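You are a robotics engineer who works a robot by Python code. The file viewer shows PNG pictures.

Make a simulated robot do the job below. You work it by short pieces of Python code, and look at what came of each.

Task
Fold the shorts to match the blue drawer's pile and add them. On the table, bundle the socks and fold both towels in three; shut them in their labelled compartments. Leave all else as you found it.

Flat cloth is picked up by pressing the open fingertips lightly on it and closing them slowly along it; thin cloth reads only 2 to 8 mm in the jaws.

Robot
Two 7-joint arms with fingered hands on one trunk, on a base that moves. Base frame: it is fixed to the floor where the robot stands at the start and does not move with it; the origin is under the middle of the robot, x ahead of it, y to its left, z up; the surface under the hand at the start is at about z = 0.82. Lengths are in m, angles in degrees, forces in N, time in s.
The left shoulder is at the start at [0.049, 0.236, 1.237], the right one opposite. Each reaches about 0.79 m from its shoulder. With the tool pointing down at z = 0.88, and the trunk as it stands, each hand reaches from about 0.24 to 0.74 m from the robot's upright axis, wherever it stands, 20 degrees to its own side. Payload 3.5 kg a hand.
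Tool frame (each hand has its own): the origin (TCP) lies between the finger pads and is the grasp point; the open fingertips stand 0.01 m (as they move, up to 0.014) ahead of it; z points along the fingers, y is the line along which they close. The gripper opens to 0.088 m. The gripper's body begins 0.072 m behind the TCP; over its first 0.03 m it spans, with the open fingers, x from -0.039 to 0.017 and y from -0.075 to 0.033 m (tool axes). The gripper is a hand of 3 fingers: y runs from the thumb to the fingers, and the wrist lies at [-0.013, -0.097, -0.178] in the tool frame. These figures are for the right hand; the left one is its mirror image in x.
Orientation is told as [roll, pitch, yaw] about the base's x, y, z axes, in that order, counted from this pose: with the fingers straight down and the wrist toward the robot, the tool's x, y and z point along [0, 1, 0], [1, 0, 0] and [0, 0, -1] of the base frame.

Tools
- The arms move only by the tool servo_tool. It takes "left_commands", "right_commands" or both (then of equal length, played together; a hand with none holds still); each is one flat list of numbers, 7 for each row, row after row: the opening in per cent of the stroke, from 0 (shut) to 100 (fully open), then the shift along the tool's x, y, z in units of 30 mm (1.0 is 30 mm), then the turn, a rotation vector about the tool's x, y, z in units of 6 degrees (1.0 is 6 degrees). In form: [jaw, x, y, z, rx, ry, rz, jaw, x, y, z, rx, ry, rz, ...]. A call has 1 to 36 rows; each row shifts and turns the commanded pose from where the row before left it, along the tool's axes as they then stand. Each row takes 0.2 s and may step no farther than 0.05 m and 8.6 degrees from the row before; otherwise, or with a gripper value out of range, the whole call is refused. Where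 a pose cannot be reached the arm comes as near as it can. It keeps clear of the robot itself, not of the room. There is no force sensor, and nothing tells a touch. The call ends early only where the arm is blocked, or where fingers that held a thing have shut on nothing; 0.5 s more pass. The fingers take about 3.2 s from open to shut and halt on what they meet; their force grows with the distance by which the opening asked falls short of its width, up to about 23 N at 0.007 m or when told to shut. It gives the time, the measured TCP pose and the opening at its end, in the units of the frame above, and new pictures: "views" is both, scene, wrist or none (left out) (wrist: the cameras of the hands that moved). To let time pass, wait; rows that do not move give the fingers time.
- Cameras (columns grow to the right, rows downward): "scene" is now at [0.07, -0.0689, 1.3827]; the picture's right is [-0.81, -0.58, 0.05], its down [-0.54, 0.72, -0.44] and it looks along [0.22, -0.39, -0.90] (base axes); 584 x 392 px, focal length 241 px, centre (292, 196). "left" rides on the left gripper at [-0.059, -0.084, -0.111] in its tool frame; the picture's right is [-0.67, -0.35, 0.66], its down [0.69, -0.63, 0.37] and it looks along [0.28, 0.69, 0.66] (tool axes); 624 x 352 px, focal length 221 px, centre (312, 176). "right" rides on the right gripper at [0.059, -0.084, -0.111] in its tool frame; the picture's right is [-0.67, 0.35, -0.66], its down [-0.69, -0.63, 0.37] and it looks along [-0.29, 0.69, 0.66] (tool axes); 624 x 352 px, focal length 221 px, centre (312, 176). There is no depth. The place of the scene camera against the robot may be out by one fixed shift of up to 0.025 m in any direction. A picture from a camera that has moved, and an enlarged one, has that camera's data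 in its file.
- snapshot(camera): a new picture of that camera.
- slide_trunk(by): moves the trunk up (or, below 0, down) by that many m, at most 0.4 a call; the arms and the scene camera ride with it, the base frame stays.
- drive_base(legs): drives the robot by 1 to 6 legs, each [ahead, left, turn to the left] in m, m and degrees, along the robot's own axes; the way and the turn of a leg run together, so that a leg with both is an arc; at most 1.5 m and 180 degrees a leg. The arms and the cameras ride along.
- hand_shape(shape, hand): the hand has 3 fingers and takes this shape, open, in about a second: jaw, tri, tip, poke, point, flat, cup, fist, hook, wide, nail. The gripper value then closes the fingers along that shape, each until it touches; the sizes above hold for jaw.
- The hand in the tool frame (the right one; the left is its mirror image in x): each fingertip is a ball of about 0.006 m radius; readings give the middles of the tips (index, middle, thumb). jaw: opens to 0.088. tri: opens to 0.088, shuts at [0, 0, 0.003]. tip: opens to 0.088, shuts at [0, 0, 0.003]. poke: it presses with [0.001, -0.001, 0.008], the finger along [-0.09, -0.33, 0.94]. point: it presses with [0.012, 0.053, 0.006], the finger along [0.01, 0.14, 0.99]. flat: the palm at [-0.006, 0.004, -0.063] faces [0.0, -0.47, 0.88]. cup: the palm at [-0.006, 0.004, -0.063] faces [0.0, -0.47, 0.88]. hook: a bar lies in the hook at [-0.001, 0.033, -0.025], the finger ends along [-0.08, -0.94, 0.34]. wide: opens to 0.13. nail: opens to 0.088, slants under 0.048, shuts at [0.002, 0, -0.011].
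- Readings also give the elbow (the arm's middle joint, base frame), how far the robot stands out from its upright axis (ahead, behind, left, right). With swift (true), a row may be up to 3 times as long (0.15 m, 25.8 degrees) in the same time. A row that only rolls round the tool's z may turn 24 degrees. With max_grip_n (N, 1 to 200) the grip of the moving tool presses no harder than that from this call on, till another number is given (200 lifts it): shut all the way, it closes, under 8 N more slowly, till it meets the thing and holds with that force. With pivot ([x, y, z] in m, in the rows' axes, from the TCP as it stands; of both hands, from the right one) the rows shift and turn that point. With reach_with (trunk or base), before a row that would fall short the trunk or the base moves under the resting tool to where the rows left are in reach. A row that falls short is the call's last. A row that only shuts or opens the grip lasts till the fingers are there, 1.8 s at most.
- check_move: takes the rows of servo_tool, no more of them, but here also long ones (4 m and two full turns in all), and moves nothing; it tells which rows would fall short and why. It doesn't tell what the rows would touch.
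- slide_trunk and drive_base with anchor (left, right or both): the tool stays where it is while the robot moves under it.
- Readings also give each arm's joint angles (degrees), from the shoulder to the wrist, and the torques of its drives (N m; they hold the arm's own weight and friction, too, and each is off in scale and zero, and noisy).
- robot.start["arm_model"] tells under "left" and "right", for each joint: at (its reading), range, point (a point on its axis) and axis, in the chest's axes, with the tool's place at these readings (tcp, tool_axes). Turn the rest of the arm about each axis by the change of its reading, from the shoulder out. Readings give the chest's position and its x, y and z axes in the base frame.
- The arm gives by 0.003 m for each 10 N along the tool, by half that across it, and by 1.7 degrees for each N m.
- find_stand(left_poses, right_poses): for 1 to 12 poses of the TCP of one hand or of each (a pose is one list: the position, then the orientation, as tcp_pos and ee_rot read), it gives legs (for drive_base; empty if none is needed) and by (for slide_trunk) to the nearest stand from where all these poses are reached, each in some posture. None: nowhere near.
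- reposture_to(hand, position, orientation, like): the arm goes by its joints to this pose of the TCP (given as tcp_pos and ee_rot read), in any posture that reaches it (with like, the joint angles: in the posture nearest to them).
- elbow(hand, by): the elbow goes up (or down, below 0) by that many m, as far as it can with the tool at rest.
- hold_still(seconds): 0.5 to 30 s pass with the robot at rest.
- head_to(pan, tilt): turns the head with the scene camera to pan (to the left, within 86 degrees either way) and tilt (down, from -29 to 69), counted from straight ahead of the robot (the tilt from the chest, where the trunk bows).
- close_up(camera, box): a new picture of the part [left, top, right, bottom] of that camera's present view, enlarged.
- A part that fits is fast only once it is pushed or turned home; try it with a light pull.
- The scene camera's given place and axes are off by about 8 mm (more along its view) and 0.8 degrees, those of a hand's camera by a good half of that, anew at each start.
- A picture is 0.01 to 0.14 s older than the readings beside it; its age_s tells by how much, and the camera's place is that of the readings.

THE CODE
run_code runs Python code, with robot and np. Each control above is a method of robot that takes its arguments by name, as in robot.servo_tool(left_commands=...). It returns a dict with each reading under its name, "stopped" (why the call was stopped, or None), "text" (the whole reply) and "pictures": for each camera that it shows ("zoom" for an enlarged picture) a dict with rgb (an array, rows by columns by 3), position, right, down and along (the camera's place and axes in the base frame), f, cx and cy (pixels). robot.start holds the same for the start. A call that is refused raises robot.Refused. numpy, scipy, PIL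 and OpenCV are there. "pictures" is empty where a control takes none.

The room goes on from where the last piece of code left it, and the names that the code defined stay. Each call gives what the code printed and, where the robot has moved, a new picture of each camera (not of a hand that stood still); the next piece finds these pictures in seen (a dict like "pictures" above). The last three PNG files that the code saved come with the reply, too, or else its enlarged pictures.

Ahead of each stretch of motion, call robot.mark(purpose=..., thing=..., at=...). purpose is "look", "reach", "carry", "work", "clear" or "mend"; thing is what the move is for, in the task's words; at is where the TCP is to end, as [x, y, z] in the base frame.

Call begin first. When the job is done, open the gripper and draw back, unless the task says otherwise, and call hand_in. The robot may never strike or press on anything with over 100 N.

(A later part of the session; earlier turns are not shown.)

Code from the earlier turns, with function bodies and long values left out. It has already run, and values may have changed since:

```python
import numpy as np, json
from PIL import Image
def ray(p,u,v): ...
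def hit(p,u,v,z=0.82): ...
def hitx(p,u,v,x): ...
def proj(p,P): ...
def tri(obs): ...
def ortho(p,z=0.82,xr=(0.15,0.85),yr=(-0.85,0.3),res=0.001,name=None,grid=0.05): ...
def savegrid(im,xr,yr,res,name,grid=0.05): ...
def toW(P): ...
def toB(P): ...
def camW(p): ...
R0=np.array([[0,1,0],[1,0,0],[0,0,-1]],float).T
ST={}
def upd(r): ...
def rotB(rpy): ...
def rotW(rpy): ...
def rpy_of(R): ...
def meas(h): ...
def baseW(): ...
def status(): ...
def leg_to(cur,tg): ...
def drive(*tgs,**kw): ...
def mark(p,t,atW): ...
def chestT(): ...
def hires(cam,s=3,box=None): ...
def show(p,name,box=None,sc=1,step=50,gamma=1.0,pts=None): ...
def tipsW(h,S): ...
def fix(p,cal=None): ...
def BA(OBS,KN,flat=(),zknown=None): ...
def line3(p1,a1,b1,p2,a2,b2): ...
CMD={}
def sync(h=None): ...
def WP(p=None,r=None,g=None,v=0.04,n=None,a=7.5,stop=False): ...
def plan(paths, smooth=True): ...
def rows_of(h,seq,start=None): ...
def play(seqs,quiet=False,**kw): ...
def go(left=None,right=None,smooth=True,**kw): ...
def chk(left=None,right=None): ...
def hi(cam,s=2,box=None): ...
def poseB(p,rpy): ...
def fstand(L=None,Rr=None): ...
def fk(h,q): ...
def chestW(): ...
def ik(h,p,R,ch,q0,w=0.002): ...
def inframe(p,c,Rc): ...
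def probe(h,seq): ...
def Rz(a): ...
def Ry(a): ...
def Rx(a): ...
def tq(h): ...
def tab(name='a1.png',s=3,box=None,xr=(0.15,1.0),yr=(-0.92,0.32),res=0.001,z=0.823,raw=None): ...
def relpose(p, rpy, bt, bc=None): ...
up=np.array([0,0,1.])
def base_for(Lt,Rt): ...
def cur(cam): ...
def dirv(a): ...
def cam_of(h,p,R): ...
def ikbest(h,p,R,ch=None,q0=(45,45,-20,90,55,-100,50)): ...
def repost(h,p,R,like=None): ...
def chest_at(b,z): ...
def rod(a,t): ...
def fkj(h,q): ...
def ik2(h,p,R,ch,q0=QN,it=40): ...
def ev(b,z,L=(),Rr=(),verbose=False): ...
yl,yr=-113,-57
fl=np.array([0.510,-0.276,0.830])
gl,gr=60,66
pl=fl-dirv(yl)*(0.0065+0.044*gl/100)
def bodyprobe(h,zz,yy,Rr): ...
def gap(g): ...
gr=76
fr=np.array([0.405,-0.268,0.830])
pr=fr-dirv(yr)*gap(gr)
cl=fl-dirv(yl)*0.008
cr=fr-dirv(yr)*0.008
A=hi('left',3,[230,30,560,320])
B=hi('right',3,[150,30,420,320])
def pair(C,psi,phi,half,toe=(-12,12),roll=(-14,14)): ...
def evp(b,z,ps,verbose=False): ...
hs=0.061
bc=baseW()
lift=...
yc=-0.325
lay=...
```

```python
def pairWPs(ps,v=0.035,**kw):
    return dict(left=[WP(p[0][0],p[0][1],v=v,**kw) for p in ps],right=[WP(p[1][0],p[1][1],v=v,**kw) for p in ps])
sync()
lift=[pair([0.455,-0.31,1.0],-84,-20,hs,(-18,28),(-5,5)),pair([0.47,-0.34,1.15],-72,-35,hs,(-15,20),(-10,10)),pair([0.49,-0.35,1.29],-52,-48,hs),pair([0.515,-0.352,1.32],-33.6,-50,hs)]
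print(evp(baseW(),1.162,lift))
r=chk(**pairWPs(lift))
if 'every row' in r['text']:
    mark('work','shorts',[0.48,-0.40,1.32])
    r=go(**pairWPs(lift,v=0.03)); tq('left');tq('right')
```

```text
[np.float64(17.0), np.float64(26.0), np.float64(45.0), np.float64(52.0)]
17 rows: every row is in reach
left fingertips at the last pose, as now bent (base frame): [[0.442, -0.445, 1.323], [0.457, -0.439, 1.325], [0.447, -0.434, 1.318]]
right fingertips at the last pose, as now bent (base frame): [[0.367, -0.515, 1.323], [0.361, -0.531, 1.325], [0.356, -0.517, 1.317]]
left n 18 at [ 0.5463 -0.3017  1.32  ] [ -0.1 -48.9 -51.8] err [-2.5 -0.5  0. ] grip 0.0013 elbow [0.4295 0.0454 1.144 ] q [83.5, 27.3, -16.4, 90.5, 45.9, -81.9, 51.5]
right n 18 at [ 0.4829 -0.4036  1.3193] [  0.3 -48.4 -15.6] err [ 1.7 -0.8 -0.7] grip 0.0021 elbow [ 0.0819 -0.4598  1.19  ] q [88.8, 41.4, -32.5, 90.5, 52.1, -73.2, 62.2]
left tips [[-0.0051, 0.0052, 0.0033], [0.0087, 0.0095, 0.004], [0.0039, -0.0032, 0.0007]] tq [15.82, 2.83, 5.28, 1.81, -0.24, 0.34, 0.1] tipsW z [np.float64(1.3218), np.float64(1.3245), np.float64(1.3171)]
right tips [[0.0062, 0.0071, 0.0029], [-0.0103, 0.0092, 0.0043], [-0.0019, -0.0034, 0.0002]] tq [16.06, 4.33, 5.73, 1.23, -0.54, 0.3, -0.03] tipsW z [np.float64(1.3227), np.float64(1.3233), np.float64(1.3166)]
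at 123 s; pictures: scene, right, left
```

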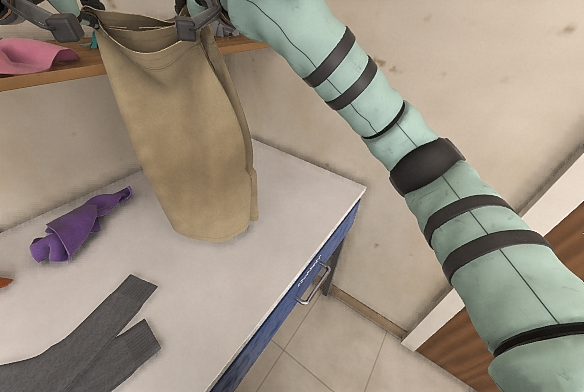

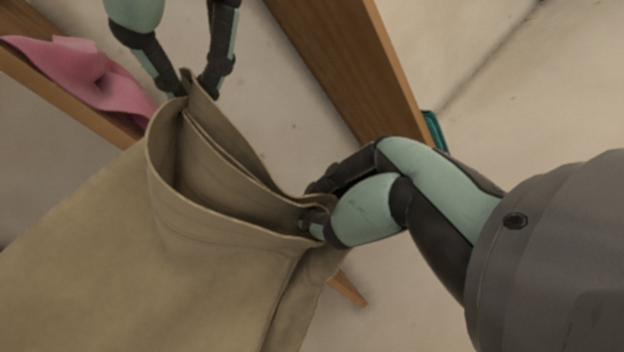

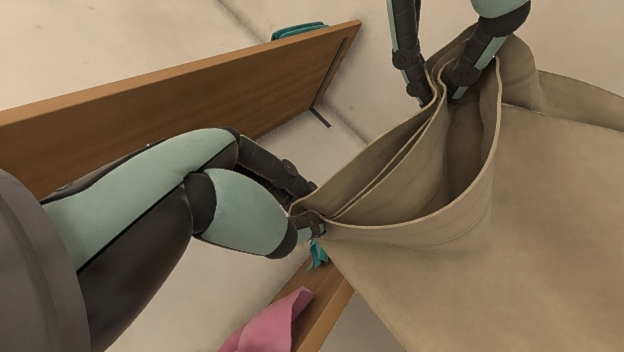

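```python
mark('carry','shorts',[0.43,-0.385,1.32])
bt=[-0.225,-0.315,0]
r=drive(bt); status(); sync()
r=upd(robot.head_to(pan=0,tilt=22))
A=hi('scene',3,[170,20,440,300]); show(A,'a1.png')
```

```text
t 126.0 stopped None baseW [-0.2272 -0.309  -0.3   ] chestW [-0.2136 -0.312   1.1629] trunk [-0.239, 0.215] out [0.68, 0.26, 0.35, 0.41]
left [ 0.4291 -0.2606  1.3204] [  0.1 -48.8 -18.8] grip 0.0013 elbow [ 0.1418 -0.0323  1.144 ] q [83.6, 27.2, -16.4, 90.4, 46.1, -82.1, 51.5]
right [ 0.4322 -0.3801  1.3195] [  0.4 -48.4  17.6] grip 0.0021 elbow [ 0.1271 -0.6455  1.19  ] q [88.8, 41.4, -32.5, 90.6, 52.1, -73.2, 62.2]
at 128 s; pictures: scene, right, left, a1.png
```

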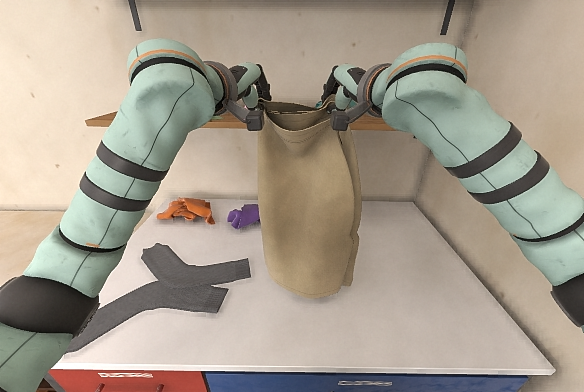

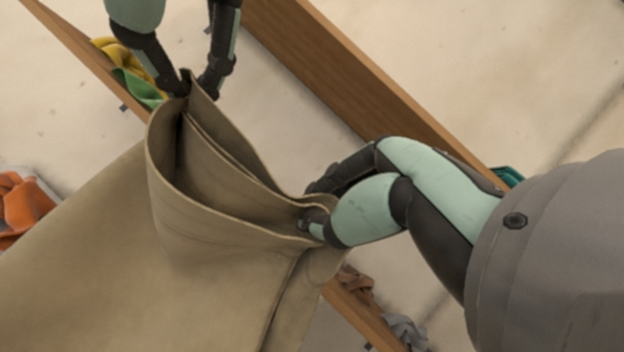

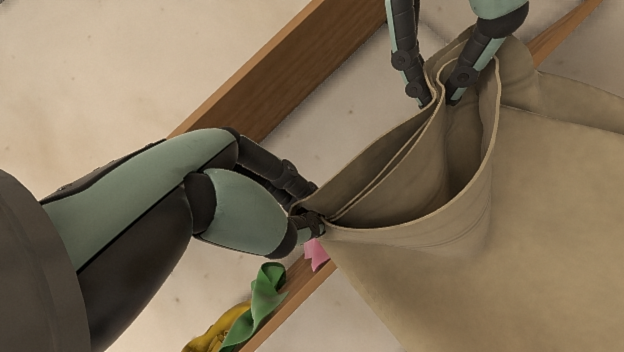

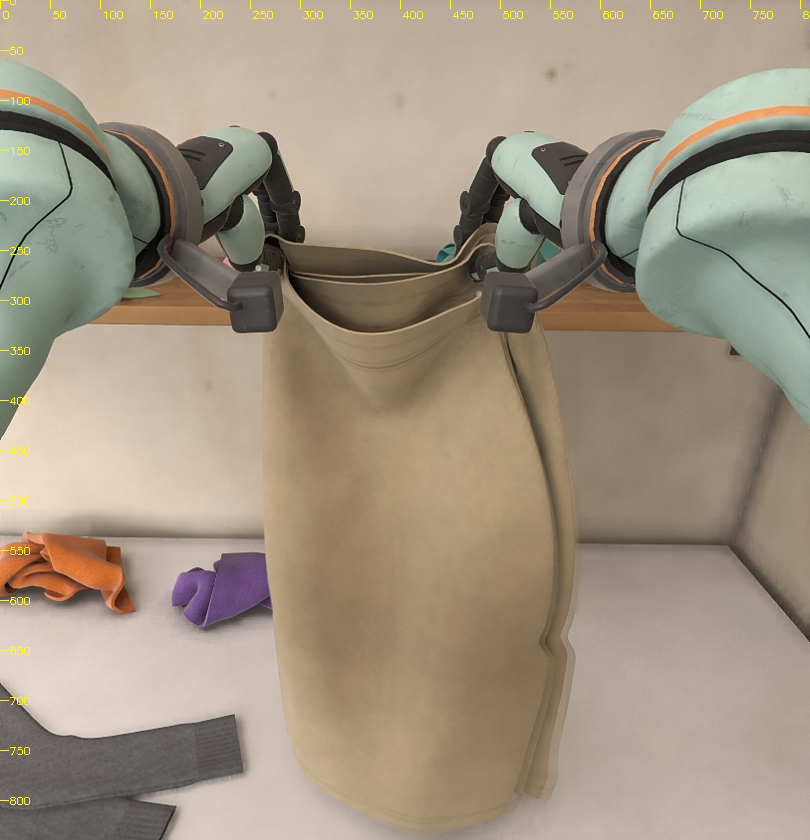

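```python
Af=fix(A); print([hitx(Af,430,830,x) for x in(0.38,0.41,0.44)],[hitx(Af,540,798,x) for x in(0.44,0.48)],[hitx(Af,300,780,x) for x in(0.44,0.48)])
yc=-0.335
lay1=[pair([0.47,yc,1.305],0,-48,hs),pair([0.455,yc,1.275],0,-46,hs),pair([0.40,yc,1.235],0,-42,hs),pair([0.32,yc,1.18],0,-35,hs)]
mark('work','shorts',[0.32,yc-hs,1.18])
r=go(**pairWPs(lay1,v=0.018))
A=hi('scene',3,[170,100,440,392]); show(A,'a1.png')
```

```text
[array([ 0.38  , -0.3714,  0.8702]), array([ 0.41  , -0.3757,  0.8324]), array([ 0.44  , -0.38  ,  0.7945])] [array([ 0.44  , -0.4806,  0.8407]), array([ 0.48  , -0.4948,  0.7941])] [array([ 0.44  , -0.2564,  0.8611]), array([ 0.48  , -0.2517,  0.8163])]
left n 15 at [ 0.3199 -0.2737  1.1797] [ -5.6 -34.2 -14.4] err [-0.1  0.3 -0.3] grip 0.0013 elbow [ 0.1136 -0.0318  1.043 ] q [65.5, 21.6, -18.2, 118.8, 55.7, -114.0, 74.9]
right n 15 at [ 0.3196 -0.394   1.1798] [  5.8 -34.1  14.7] err [-0.4  2.  -0.2] grip 0.0021 elbow [ 0.0933 -0.7068  1.124 ] q [71.3, 49.4, -31.8, 122.0, 63.8, -94.2, 85.0]
at 132 s; pictures: scene, right, left, a1.png
```

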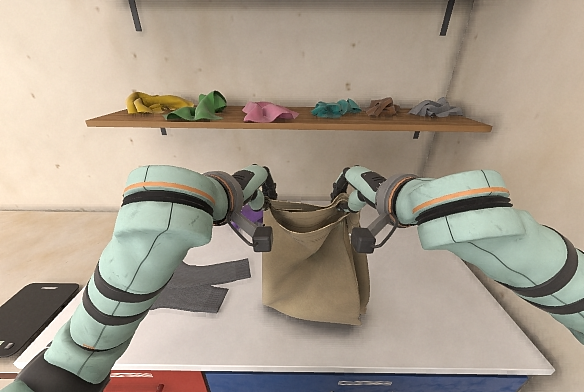

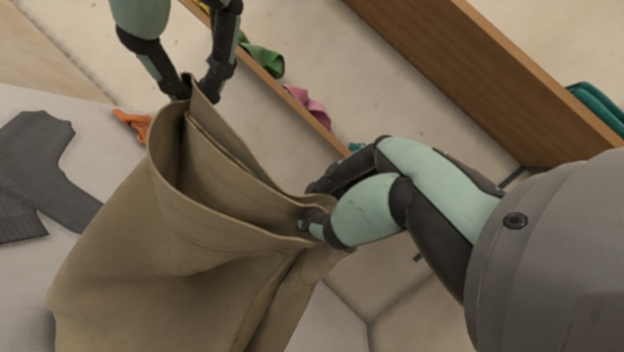

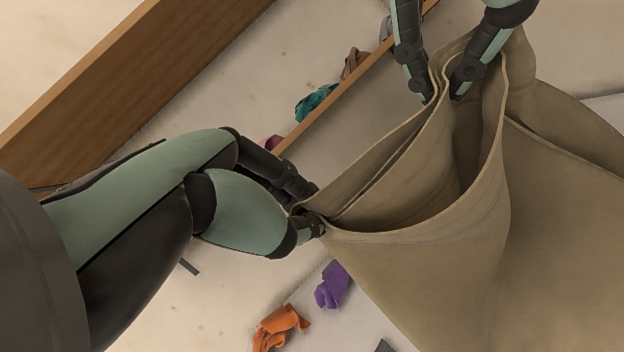

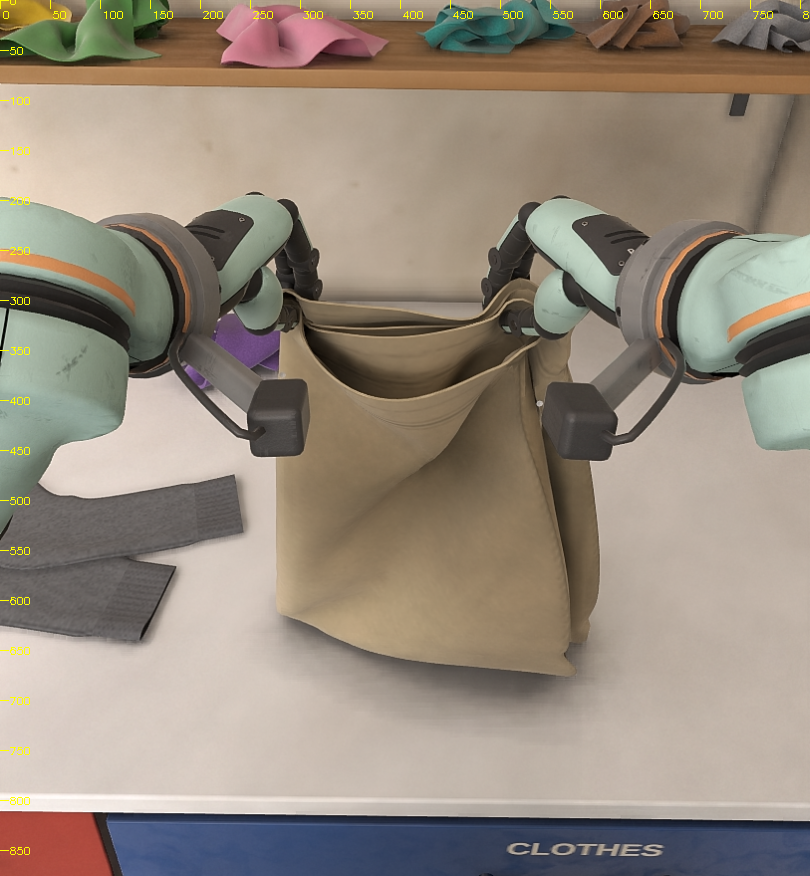

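```python
Af=fix(A); print([hit(Af,u,v,0.835) for u,v in[(279,612),(430,662),(572,674),(586,640)]])
lay2=[pair([0.27,yc,1.135],0,-30,hs),pair([0.215,yc,1.085],0,-22,hs)]
print(evp(baseW(),1.162,lay2))
r=chk(**pairWPs(lay2))
if 'every row' in r['text']:
    r=go(**pairWPs(lay2,v=0.022))
    r=upd(robot.head_to(pan=0,tilt=38))
    A=hi('scene',3,[170,60,440,392]); show(A,'a1.png')
```

```text
[array([ 0.3837, -0.242 ,  0.835 ]), array([ 0.3385, -0.3705,  0.835 ]), array([ 0.3294, -0.4846,  0.835 ]), array([ 0.3599, -0.5039,  0.835 ])]
[np.float64(23.0), np.float64(14.0)]
5 rows: every row is in reach
left fingertips at the last pose, as now bent (base frame): [[0.136, -0.329, 1.085], [0.148, -0.318, 1.083], [0.134, -0.316, 1.082]]
right fingertips at the last pose, as now bent (base frame): [[0.11, -0.431, 1.085], [0.111, -0.447, 1.083], [0.1, -0.438, 1.083]]
left n 8 at [ 0.2155 -0.2729  1.0848] [ -9.5 -21.5 -12.6] err [ 0.5  1.1 -0.2] grip 0.0013 elbow [ 0.0674 -0.0446  0.97  ] q [51.4, 15.2, -22.2, 137.1, 71.2, -142.8, 98.4]
right n 8 at [ 0.215  -0.3943  1.0854] [  9.3 -21.7  12.8] err [-0.   1.7  0.4] grip 0.0021 elbow [ 0.0694 -0.7331  1.102 ] q [64.0, 53.7, -37.5, 141.5, 73.3, -108.2, 107.7]
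at 136 s; pictures: scene, right, left, a1.png
```

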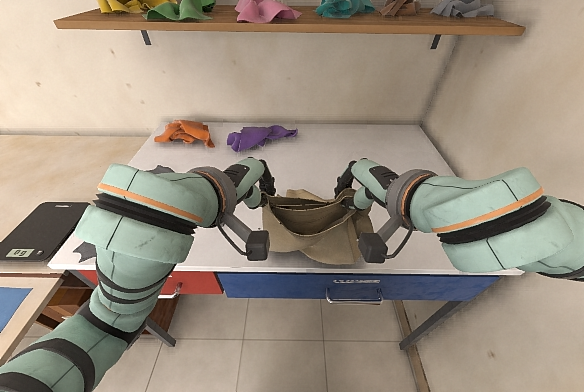

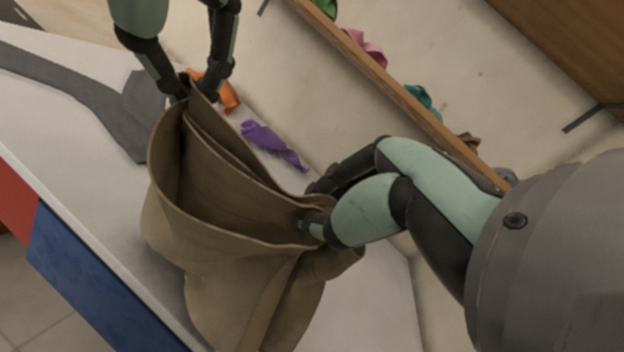

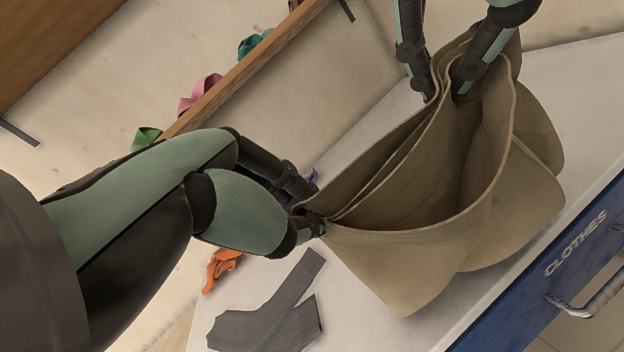

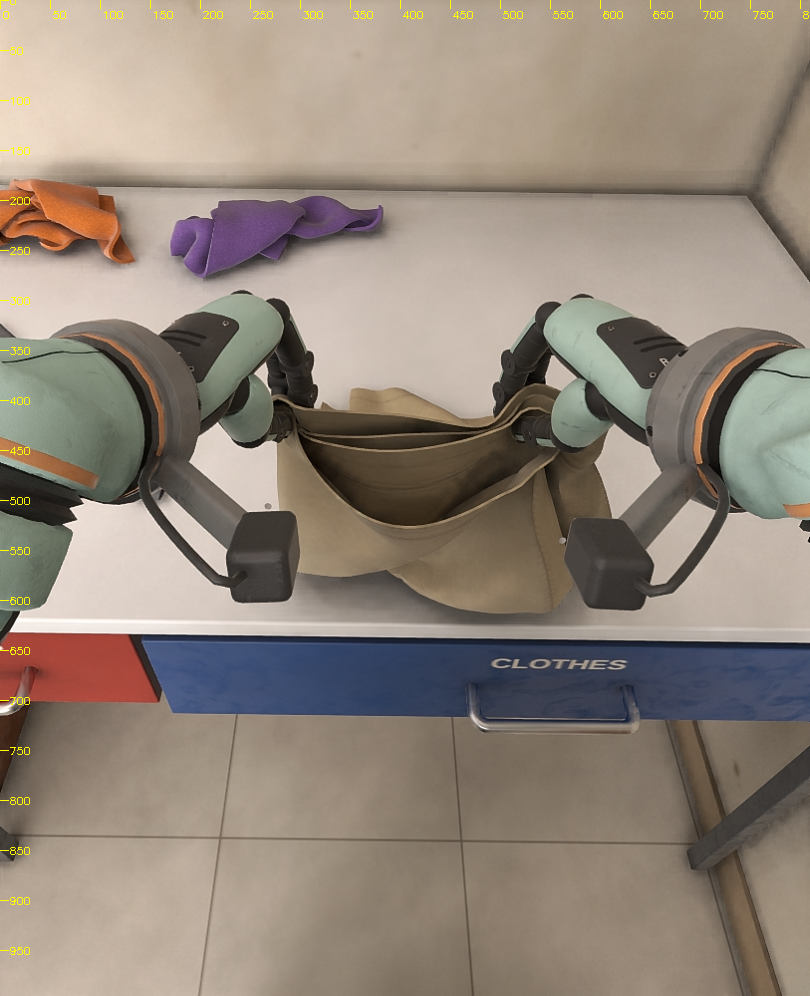

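```python
A=fix(hi('scene',6,[250,165,390,275])); show(A,'a1.png',sc=1.5)
print([hit(A,u,v,0.83) for u,v in[(220,150),(320,148),(440,210)]])
B=fix(hi('right',2)); show(B,'a2.png',gamma=0.8)
```

```text
[array([ 0.5061, -0.2977,  0.83  ]), array([ 0.5085, -0.3506,  0.83  ]), array([ 0.4637, -0.4104,  0.83  ])]
at 136 s; pictures: a1.png, a2.png
```

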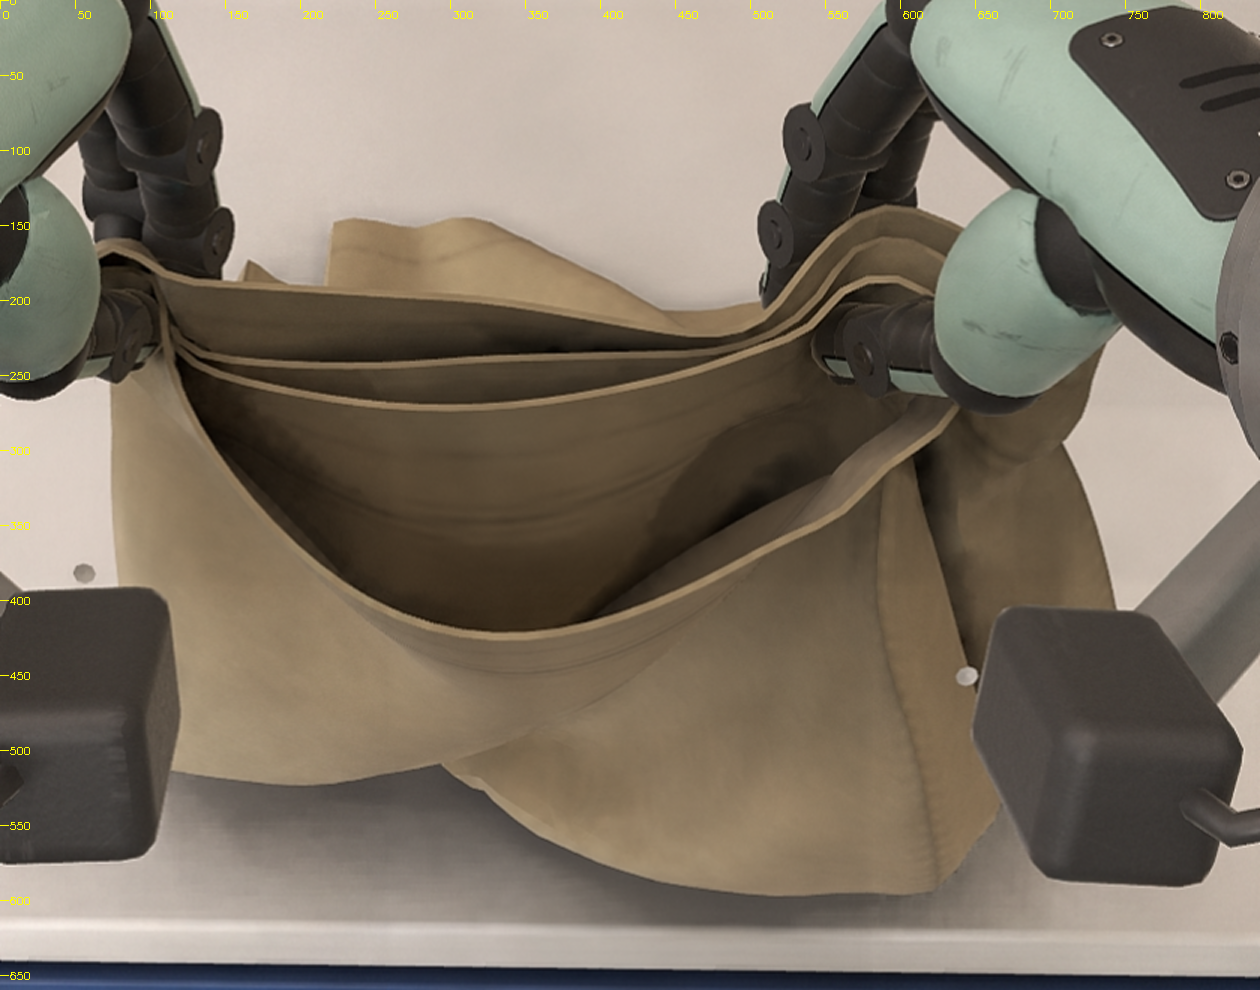

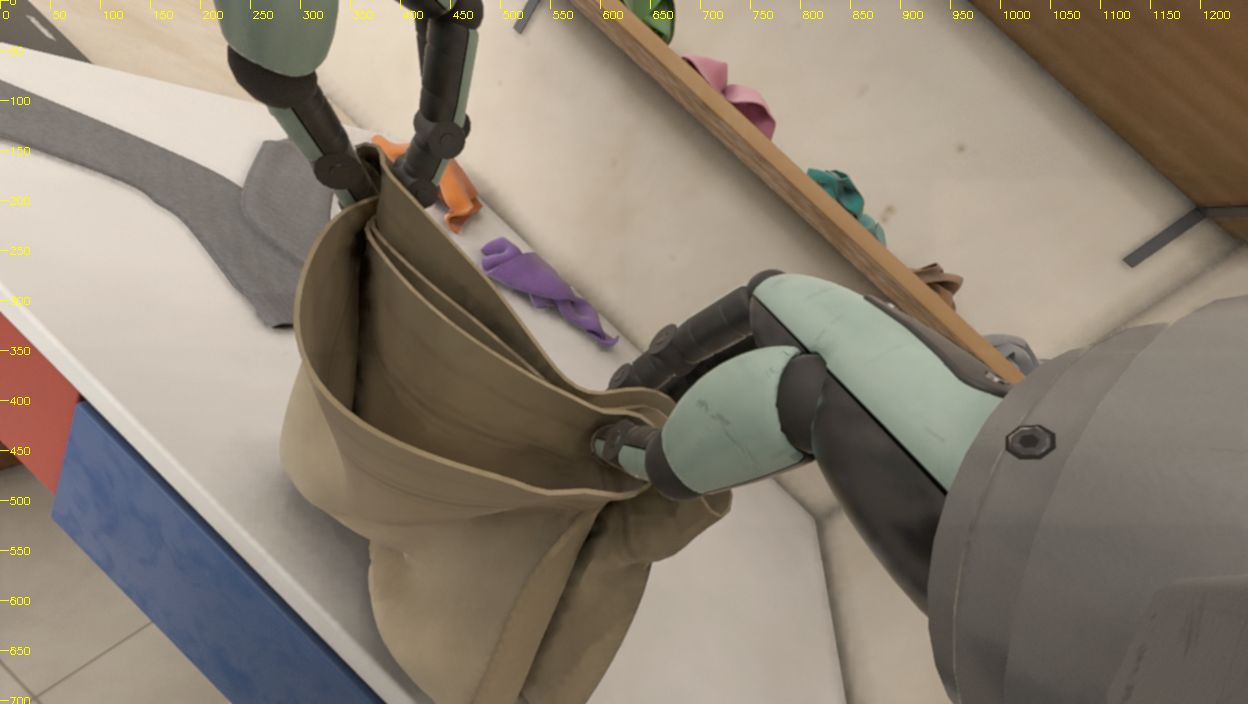

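```python
lay3=[pair([0.13,yc,1.0],0,-25,hs),pair([0.035,yc,0.93],0,-25,hs)]
print(evp([-0.41,-0.31,0],1.162,lay3))
mark('work','shorts',[0.035,yc-hs,0.93])
r=drive([-0.41,-0.31,0],anchor='both'); status(); sync()
r=chk(**pairWPs(lay3))
if 'every row' in r['text']:
    r=go(**pairWPs(lay3,v=0.025))
    T=tab(s=4,box=[200,110,420,330],raw='a2.png',xr=(0.0,0.7),yr=(-0.7,-0.1),res=0.0008,z=0.826)
```

```text
[np.float64(34.0), np.float64(19.0)]
t 141.0 stopped None baseW [-0.4076 -0.3115  0.2   ] chestW [-0.3975 -0.3128  1.1634] trunk [-0.24, 0.215] out [0.66, 0.26, 0.34, 0.45]
left [ 0.2144 -0.2745  1.0851] [ -9.2 -21.6 -13. ] grip 0.0013 elbow [-0.0772 -0.0359  1.028 ] q [62.9, 20.2, -19.6, 96.8, 52.9, -96.0, 62.2]
right [ 0.2138 -0.3957  1.0858] [  9.2 -21.8  13. ] grip 0.0021 elbow [-0.082  -0.6848  1.096 ] q [68.8, 43.4, -37.1, 100.4, 63.1, -80.1, 71.2]
8 rows: every row is in reach
left fingertips at the last pose, as now bent (base frame): [[-0.037, -0.282, 0.93], [-0.026, -0.271, 0.928], [-0.039, -0.269, 0.927]]
right fingertips at the last pose, as now bent (base frame): [[-0.064, -0.385, 0.93], [-0.063, -0.401, 0.929], [-0.074, -0.392, 0.927]]
left n 10 at [ 0.0356 -0.2743  0.93  ] [ -8.5 -24.3 -13.1] err [ 0.6 -0.3  0. ] grip 0.0013 elbow [-0.2327  0.0122  0.896 ] q [25.9, 22.0, -36.9, 132.0, 25.1, -92.3, 71.0]
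right n 10 at [ 0.0349 -0.396   0.9301] [  8.7 -24.1  13. ] err [-0.1  0.   0.1] grip 0.0021 elbow [-0.1984 -0.7327  0.973 ] q [34.8, 45.2, -45.6, 136.2, 29.7, -85.8, 89.5]
at 144 s; pictures: scene, right, left, a1.png, a2.png
```

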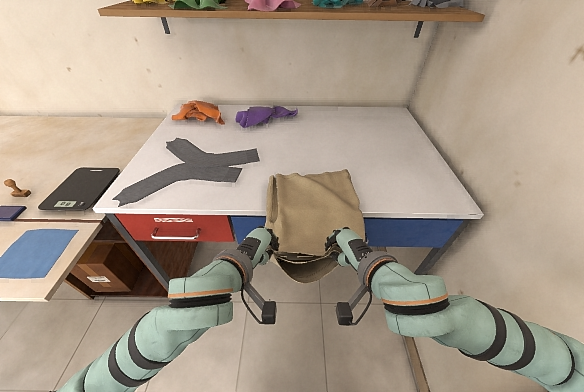

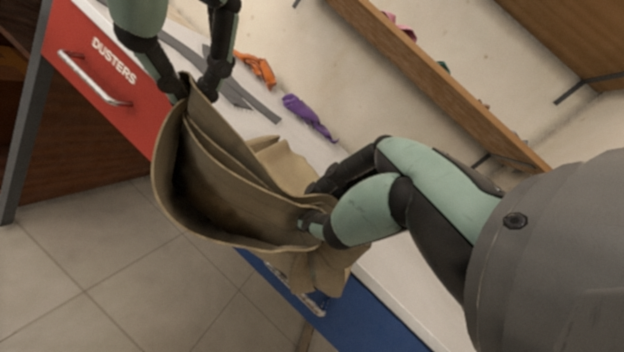

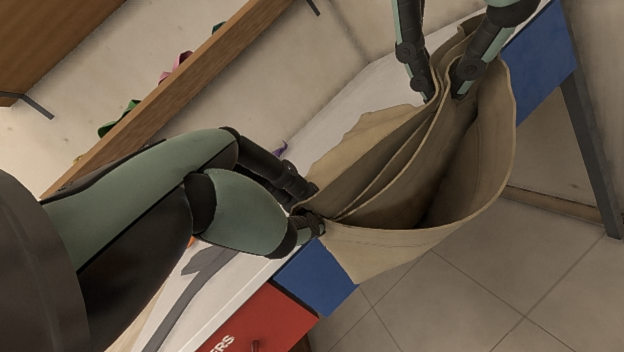

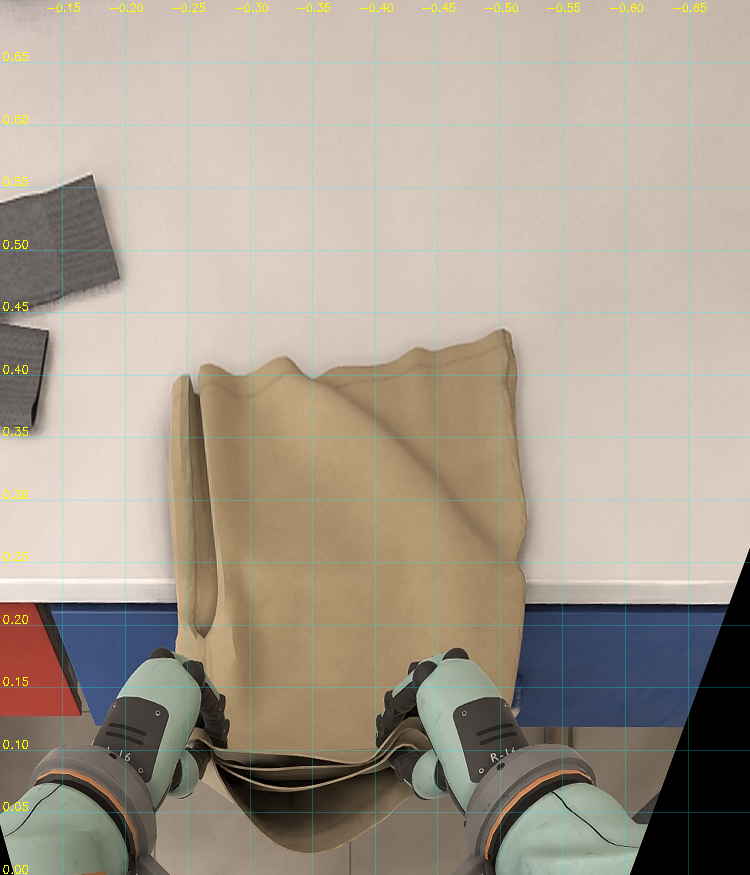

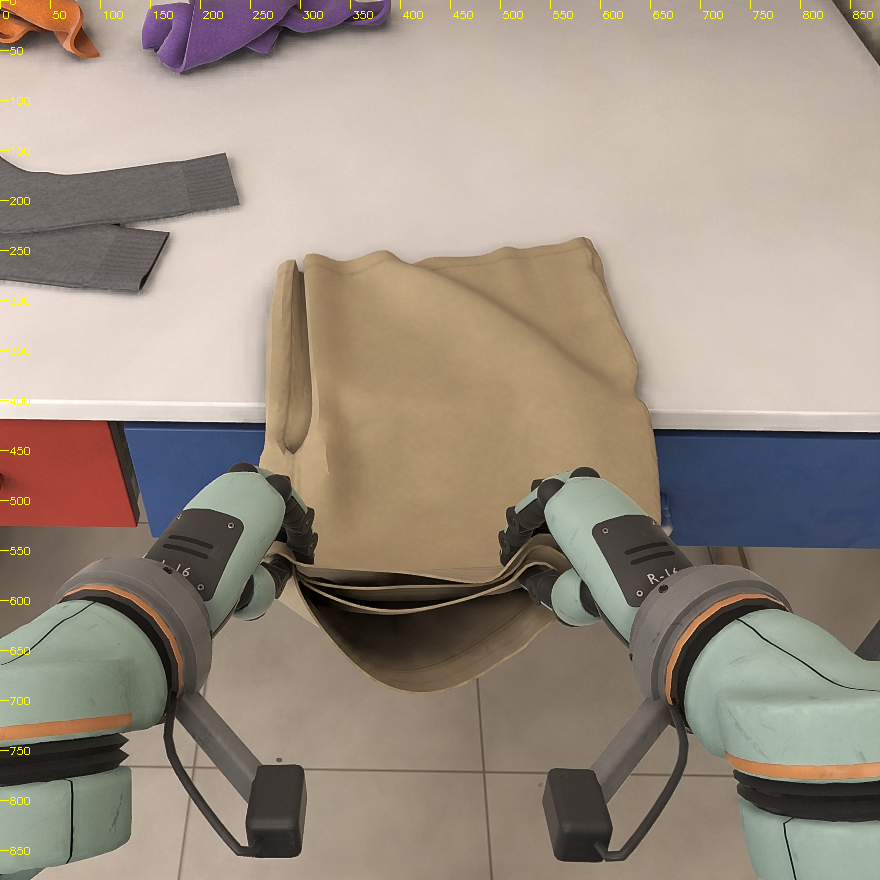

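```python
sync()
mark('work','shorts',[0.40,yc-hs,0.89])
r=go(**pairWPs([pair([0.065,yc,0.995],0,-22,hs),pair([0.115,yc,1.045],0,-18,hs)],v=0.025))
r=drive([-0.235,-0.31,0]); status(); sync()
lay4=[pair([0.335,yc,0.995],0,-8,hs),pair([0.385,yc,0.935],0,2,hs),pair([0.412,yc,0.89],0,6,hs)]
print(evp(baseW(),1.162,lay4))
r=go(**pairWPs(lay4,v=0.022))
T=tab(s=4,box=[190,130,420,330],raw='a2.png',xr=(0.1,0.7),yr=(-0.7,-0.1),res=0.0008,z=0.83)
```

```text
left n 6 at [ 0.1143 -0.2744  1.0454] [-10.  -17.7 -12.7] err [-0.7 -0.4  0.4] grip 0.0013 elbow [-0.124  -0.0468  0.962 ] q [49.5, 14.1, -18.4, 118.9, 56.0, -117.2, 73.4]
right n 6 at [ 0.1149 -0.3959  1.0462] [ 10.  -18.   12.6] err [-0.1  0.1  1.2] grip 0.0021 elbow [-0.1131 -0.7111  1.057 ] q [57.9, 45.8, -34.8, 122.6, 64.9, -95.3, 86.7]
t 147.6 stopped None baseW [-0.2348 -0.3107 -0.3   ] chestW [-0.2241 -0.3123  1.1637] trunk [-0.24, 0.214] out [0.56, 0.26, 0.33, 0.47]
left [ 0.2885 -0.2756  1.0441] [-10.  -17.7 -12.9] grip 0.0013 elbow [ 0.0495 -0.0475  0.962 ] q [49.4, 14.2, -18.4, 118.8, 55.8, -116.9, 73.2]
right [ 0.2885 -0.3975  1.0447] [ 10.  -17.8  12.3] grip 0.0021 elbow [ 0.0572 -0.7116  1.057 ] q [57.9, 45.7, -34.8, 122.4, 64.9, -95.2, 86.6]
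[np.float64(46.0), np.float64(41.0), np.float64(37.0)]
left n 11 at [ 0.4107 -0.274   0.8903] [-15.3   6.  -12.1] err [-1.3 -0.   0.3] grip 0.0013 elbow [ 0.0911 -0.0702  1.015 ] q [62.2, 13.6, -21.6, 61.1, 60.1, -85.5, 49.1]
right n 11 at [ 0.4106 -0.3946  0.8906] [15.3  5.8 12.3] err [-1.4  1.4  0.6] grip 0.0021 elbow [ 0.0963 -0.6167  1.046 ] q [65.2, 27.8, -39.7, 64.3, 75.2, -75.6, 50.8]
at 151 s; pictures: scene, right, left, a1.png, a2.png
```

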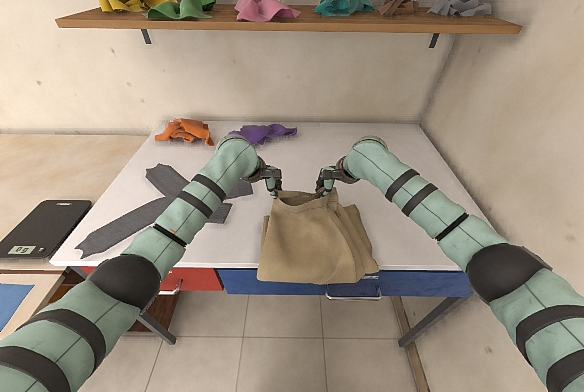

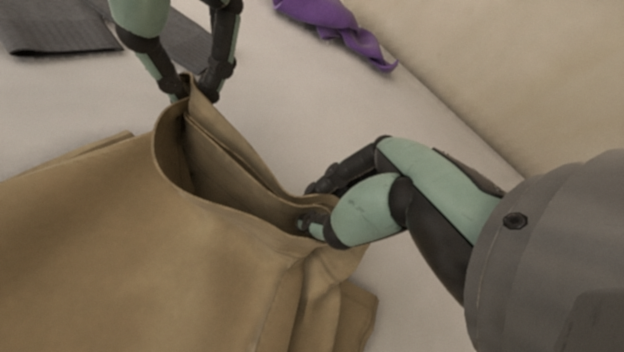

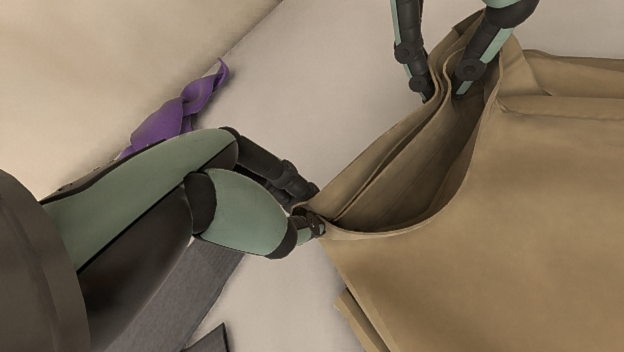

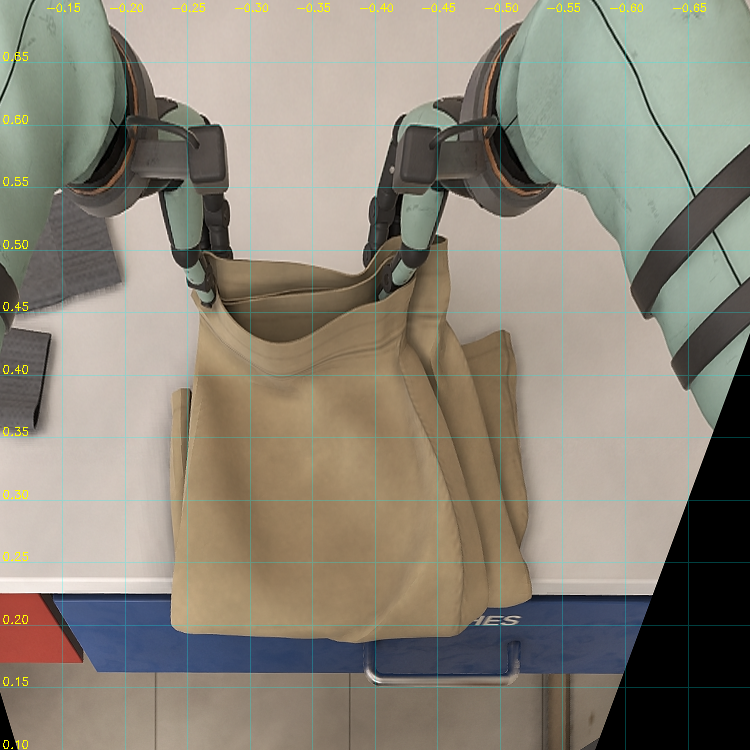

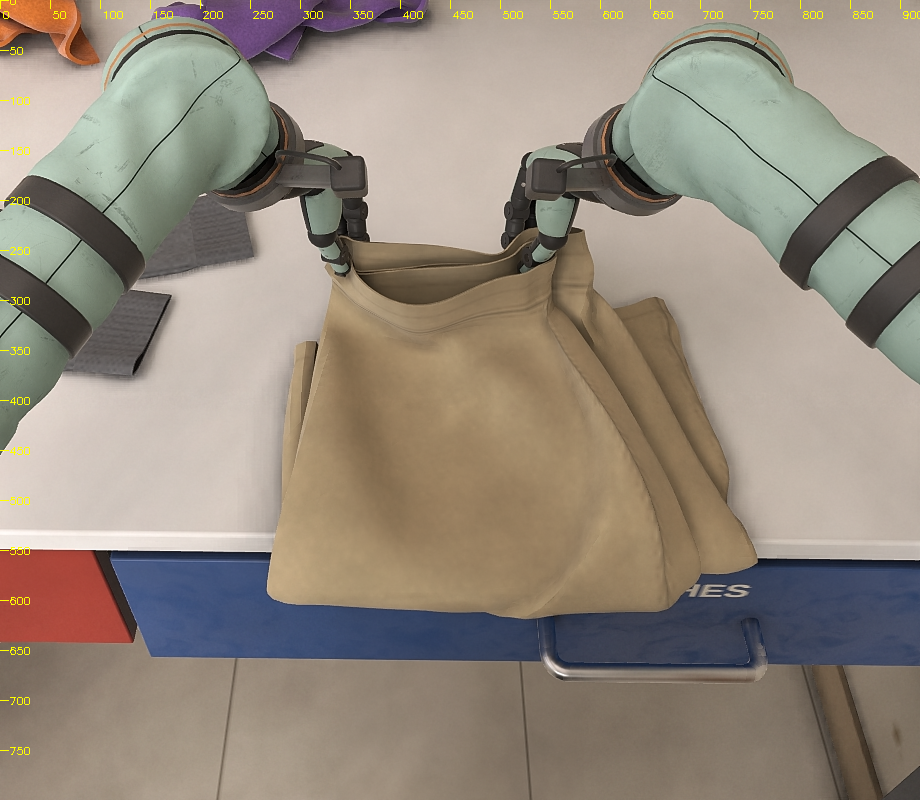

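```python
pe=pair([0.44,yc+0.013,0.852],0,18,hs,roll=(-8,8))
print(evp(baseW(),1.162,[pe]))
r=go(**pairWPs([pe],v=0.015))
mark('clear','shorts',[0.40,yc-0.15,0.96])
(pl_,Rl_),(pr_,Rr_)=pe
r=go(left=[WP(pl_+[0.003,0,0.003],g=28,n=5,stop=True),WP(pl_+[0.022,0.004,0.045],v=0.016),WP([0.40,-0.16,0.96],[0,-5,-5],60)],
     right=[WP(pr_+[0.003,0,0.003],g=28,n=5),WP(pr_+[0.022,-0.004,0.045],v=0.016),WP([0.40,-0.53,0.96],[0,-5,5],60)])
T=tab(s=4,box=[190,130,420,330],raw='a2.png',xr=(0.1,0.7),yr=(-0.7,-0.1),res=0.0008,z=0.835)
```

```text
[np.float64(-17.0)]
left n 4 at [ 0.4366 -0.2642  0.8599] [-12.5  15.4 -12.6] err [-3.4 -3.2  7.9] grip 0.0013 elbow [ 0.1216 -0.1354  1.103 ] q [81.8, 6.7, -20.4, 15.5, 62.9, -73.2, 27.9]
right n 4 at [ 0.4376 -0.3834  0.8585] [12.5 15.6 12.9] err [-2.4 -0.4  6.5] grip 0.0021 elbow [ 0.1222 -0.5078  1.101 ] q [81.5, 11.2, -38.6, 17.9, 80.8, -72.0, 27.6]
left n 13 at [ 0.4379 -0.2634  0.8623] [-12.5  15.6 -12.6] err [  37.9 -103.4  -97.7] grip 0.0227 elbow [ 0.1232 -0.1412  1.113 ] q [84.1, 6.2, -20.3, 11.4, 63.6, -71.9, 25.8]
right n 13 at [ 0.4402 -0.3842  0.8619] [12.5 15.6 12.8] err [ 40.2 145.8 -98.1] grip 0.0246 elbow [ 0.123 -0.492  1.115] q [85.0, 8.9, -37.2, 9.9, 81.4, -70.1, 22.7]
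at 155 s; pictures: scene, right, left, a1.png, a2.png
```

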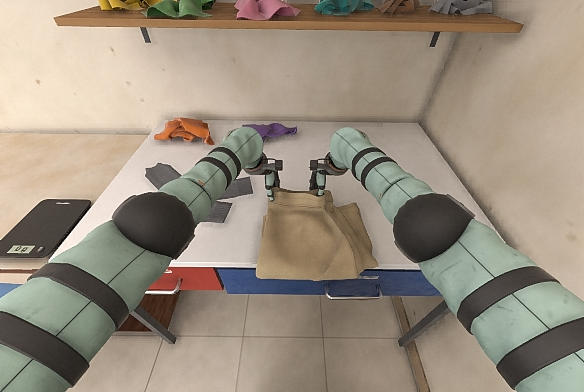

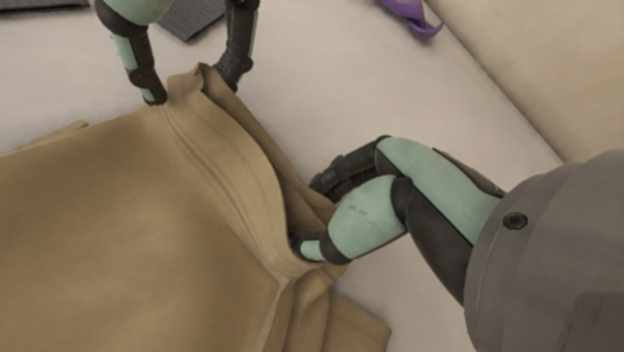

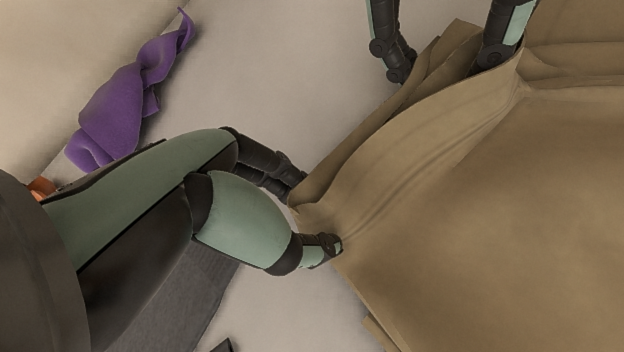

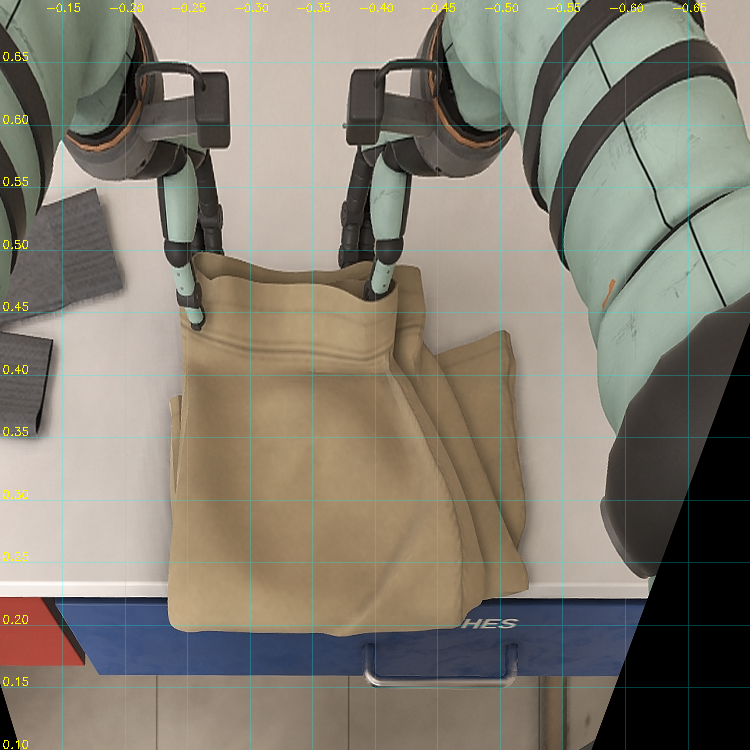

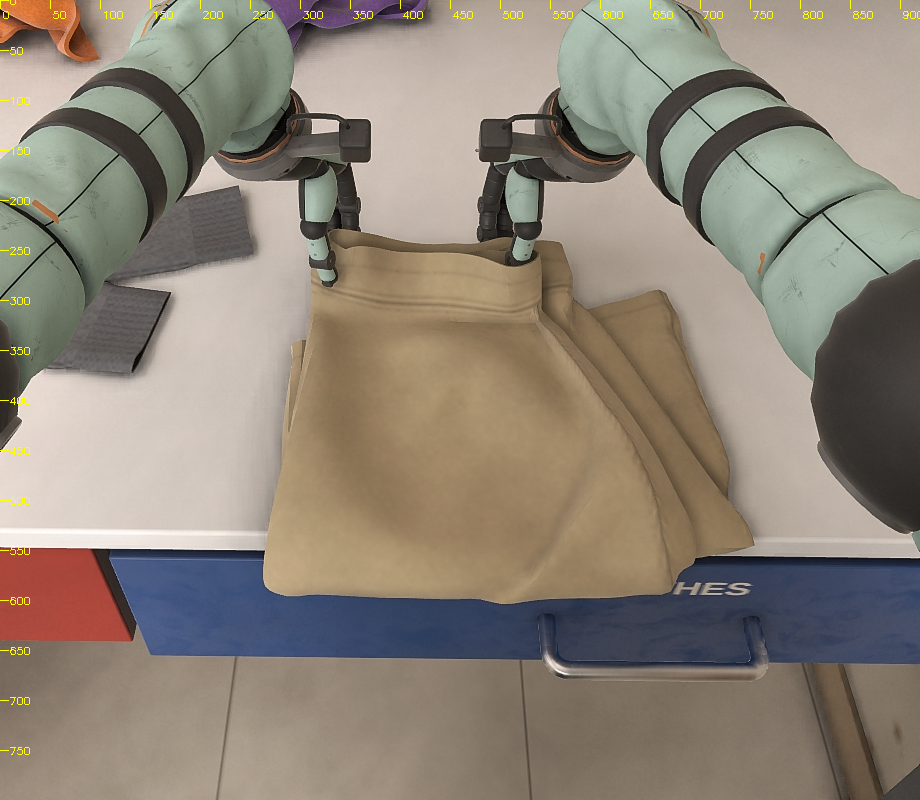

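```python
class Short(Exception): pass
def play(seqs,quiet=False,tol=0.009,**kw):
    hs_=list(seqs); N=len(seqs[hs_[0]]); nc=int(np.ceil(N/36)); edges=np.linspace(0,N,nc+1).round().astype(int); bad=False
    for a,b in zip(edges[:-1],edges[1:]):
        args={h+'_commands':rows_of(h,seqs[h][a:b]) for h in hs_}
        r=upd(robot.servo_tool(**args,**kw))
        for h in hs_: CMD[h]=seqs[h][b-1]
        bad=bool(r['stopped']) or any(np.linalg.norm(meas(h)[0]-CMD[h][0])>tol for h in hs_) or 'short' in r['text']
        if bad: break
    if bad or not quiet:
        for h in hs_:
            p,R=meas(h); print(h,'n',N,'at',p,np.round(rpy_of(R),1),'err',np.round((p-CMD[h][0])*1000,1),'grip',ST[h+'_grip_width'],'elbow',toW(ST[h+'_elbow']),'q',ST[h+'_joint angles'])
    if bad:
        print('TROUBLE',r['stopped'],[l for l in r['text'].split('\n') if 'short' in l]); 
        for h in hs_: sync(h)
        raise Short()
    return r
def cgo(left=None,right=None,**kw):
    paths={h:p for h,p in(('left',left),('right',right)) if p}
    s=plan(paths,kw.get('smooth',True)); N=len(list(s.values())[0]); idx=np.unique(np.linspace(0,N-1,min(N,36)).round().astype(int))
    r=robot.check_move(**{h+'_commands':rows_of(h,[s[h][i] for i in idx]) for h in s})
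    if 'every row is in reach' not in r['text'] or 'fall short' in r['text']:
        print(N,'rows:',r['text'][:700]); raise Short()
    return go(left=left,right=right,**kw)
sync(); CMD['left']=(*CMD['left'][:2],28);CMD['right']=(*CMD['right'][:2],28)
p1=pair([0.455,-0.323,0.872],0,4,hs,roll=(-8,8)); p2=pair([0.485,-0.323,0.895],0,-10,hs+0.004,roll=(-8,8))
r=cgo(left=[WP(*p1[0],v=0.012),WP(*p2[0],v=0.015),WP([0.46,-0.22,0.955],[0,-12,-10],45),WP([0.36,-0.12,0.97],[0,-15,-5],60)],
      right=[WP(*p1[1],v=0.012),WP(*p2[1],v=0.015),WP([0.46,-0.44,0.955],[0,-12,10],45),WP([0.36,-0.55,0.97],[0,-15,5],60)])
T=tab(s=4,box=[190,130,420,330],raw='a2.png',xr=(0.1,0.7),yr=(-0.7,-0.1),res=0.0008,z=0.84)
```

```text
left n 12 at [ 0.3566 -0.119   0.9703] [  0.1 -15.2  -4.9] err [-3.4  1.   0.3] grip 0.0527 elbow [0.0211 0.066  0.979 ] q [42.9, 35.7, -18.5, 108.1, 51.0, -95.6, 62.2]
right n 12 at [ 0.3553 -0.5504  0.9698] [  0.1 -15.    5. ] err [-4.7 -0.4 -0.2] grip 0.0512 elbow [ 0.0085 -0.7677  1.061 ] q [48.8, 57.8, -34.6, 108.1, 57.3, -77.6, 69.6]
at 158 s; pictures: scene, right, left, a1.png, a2.png
```

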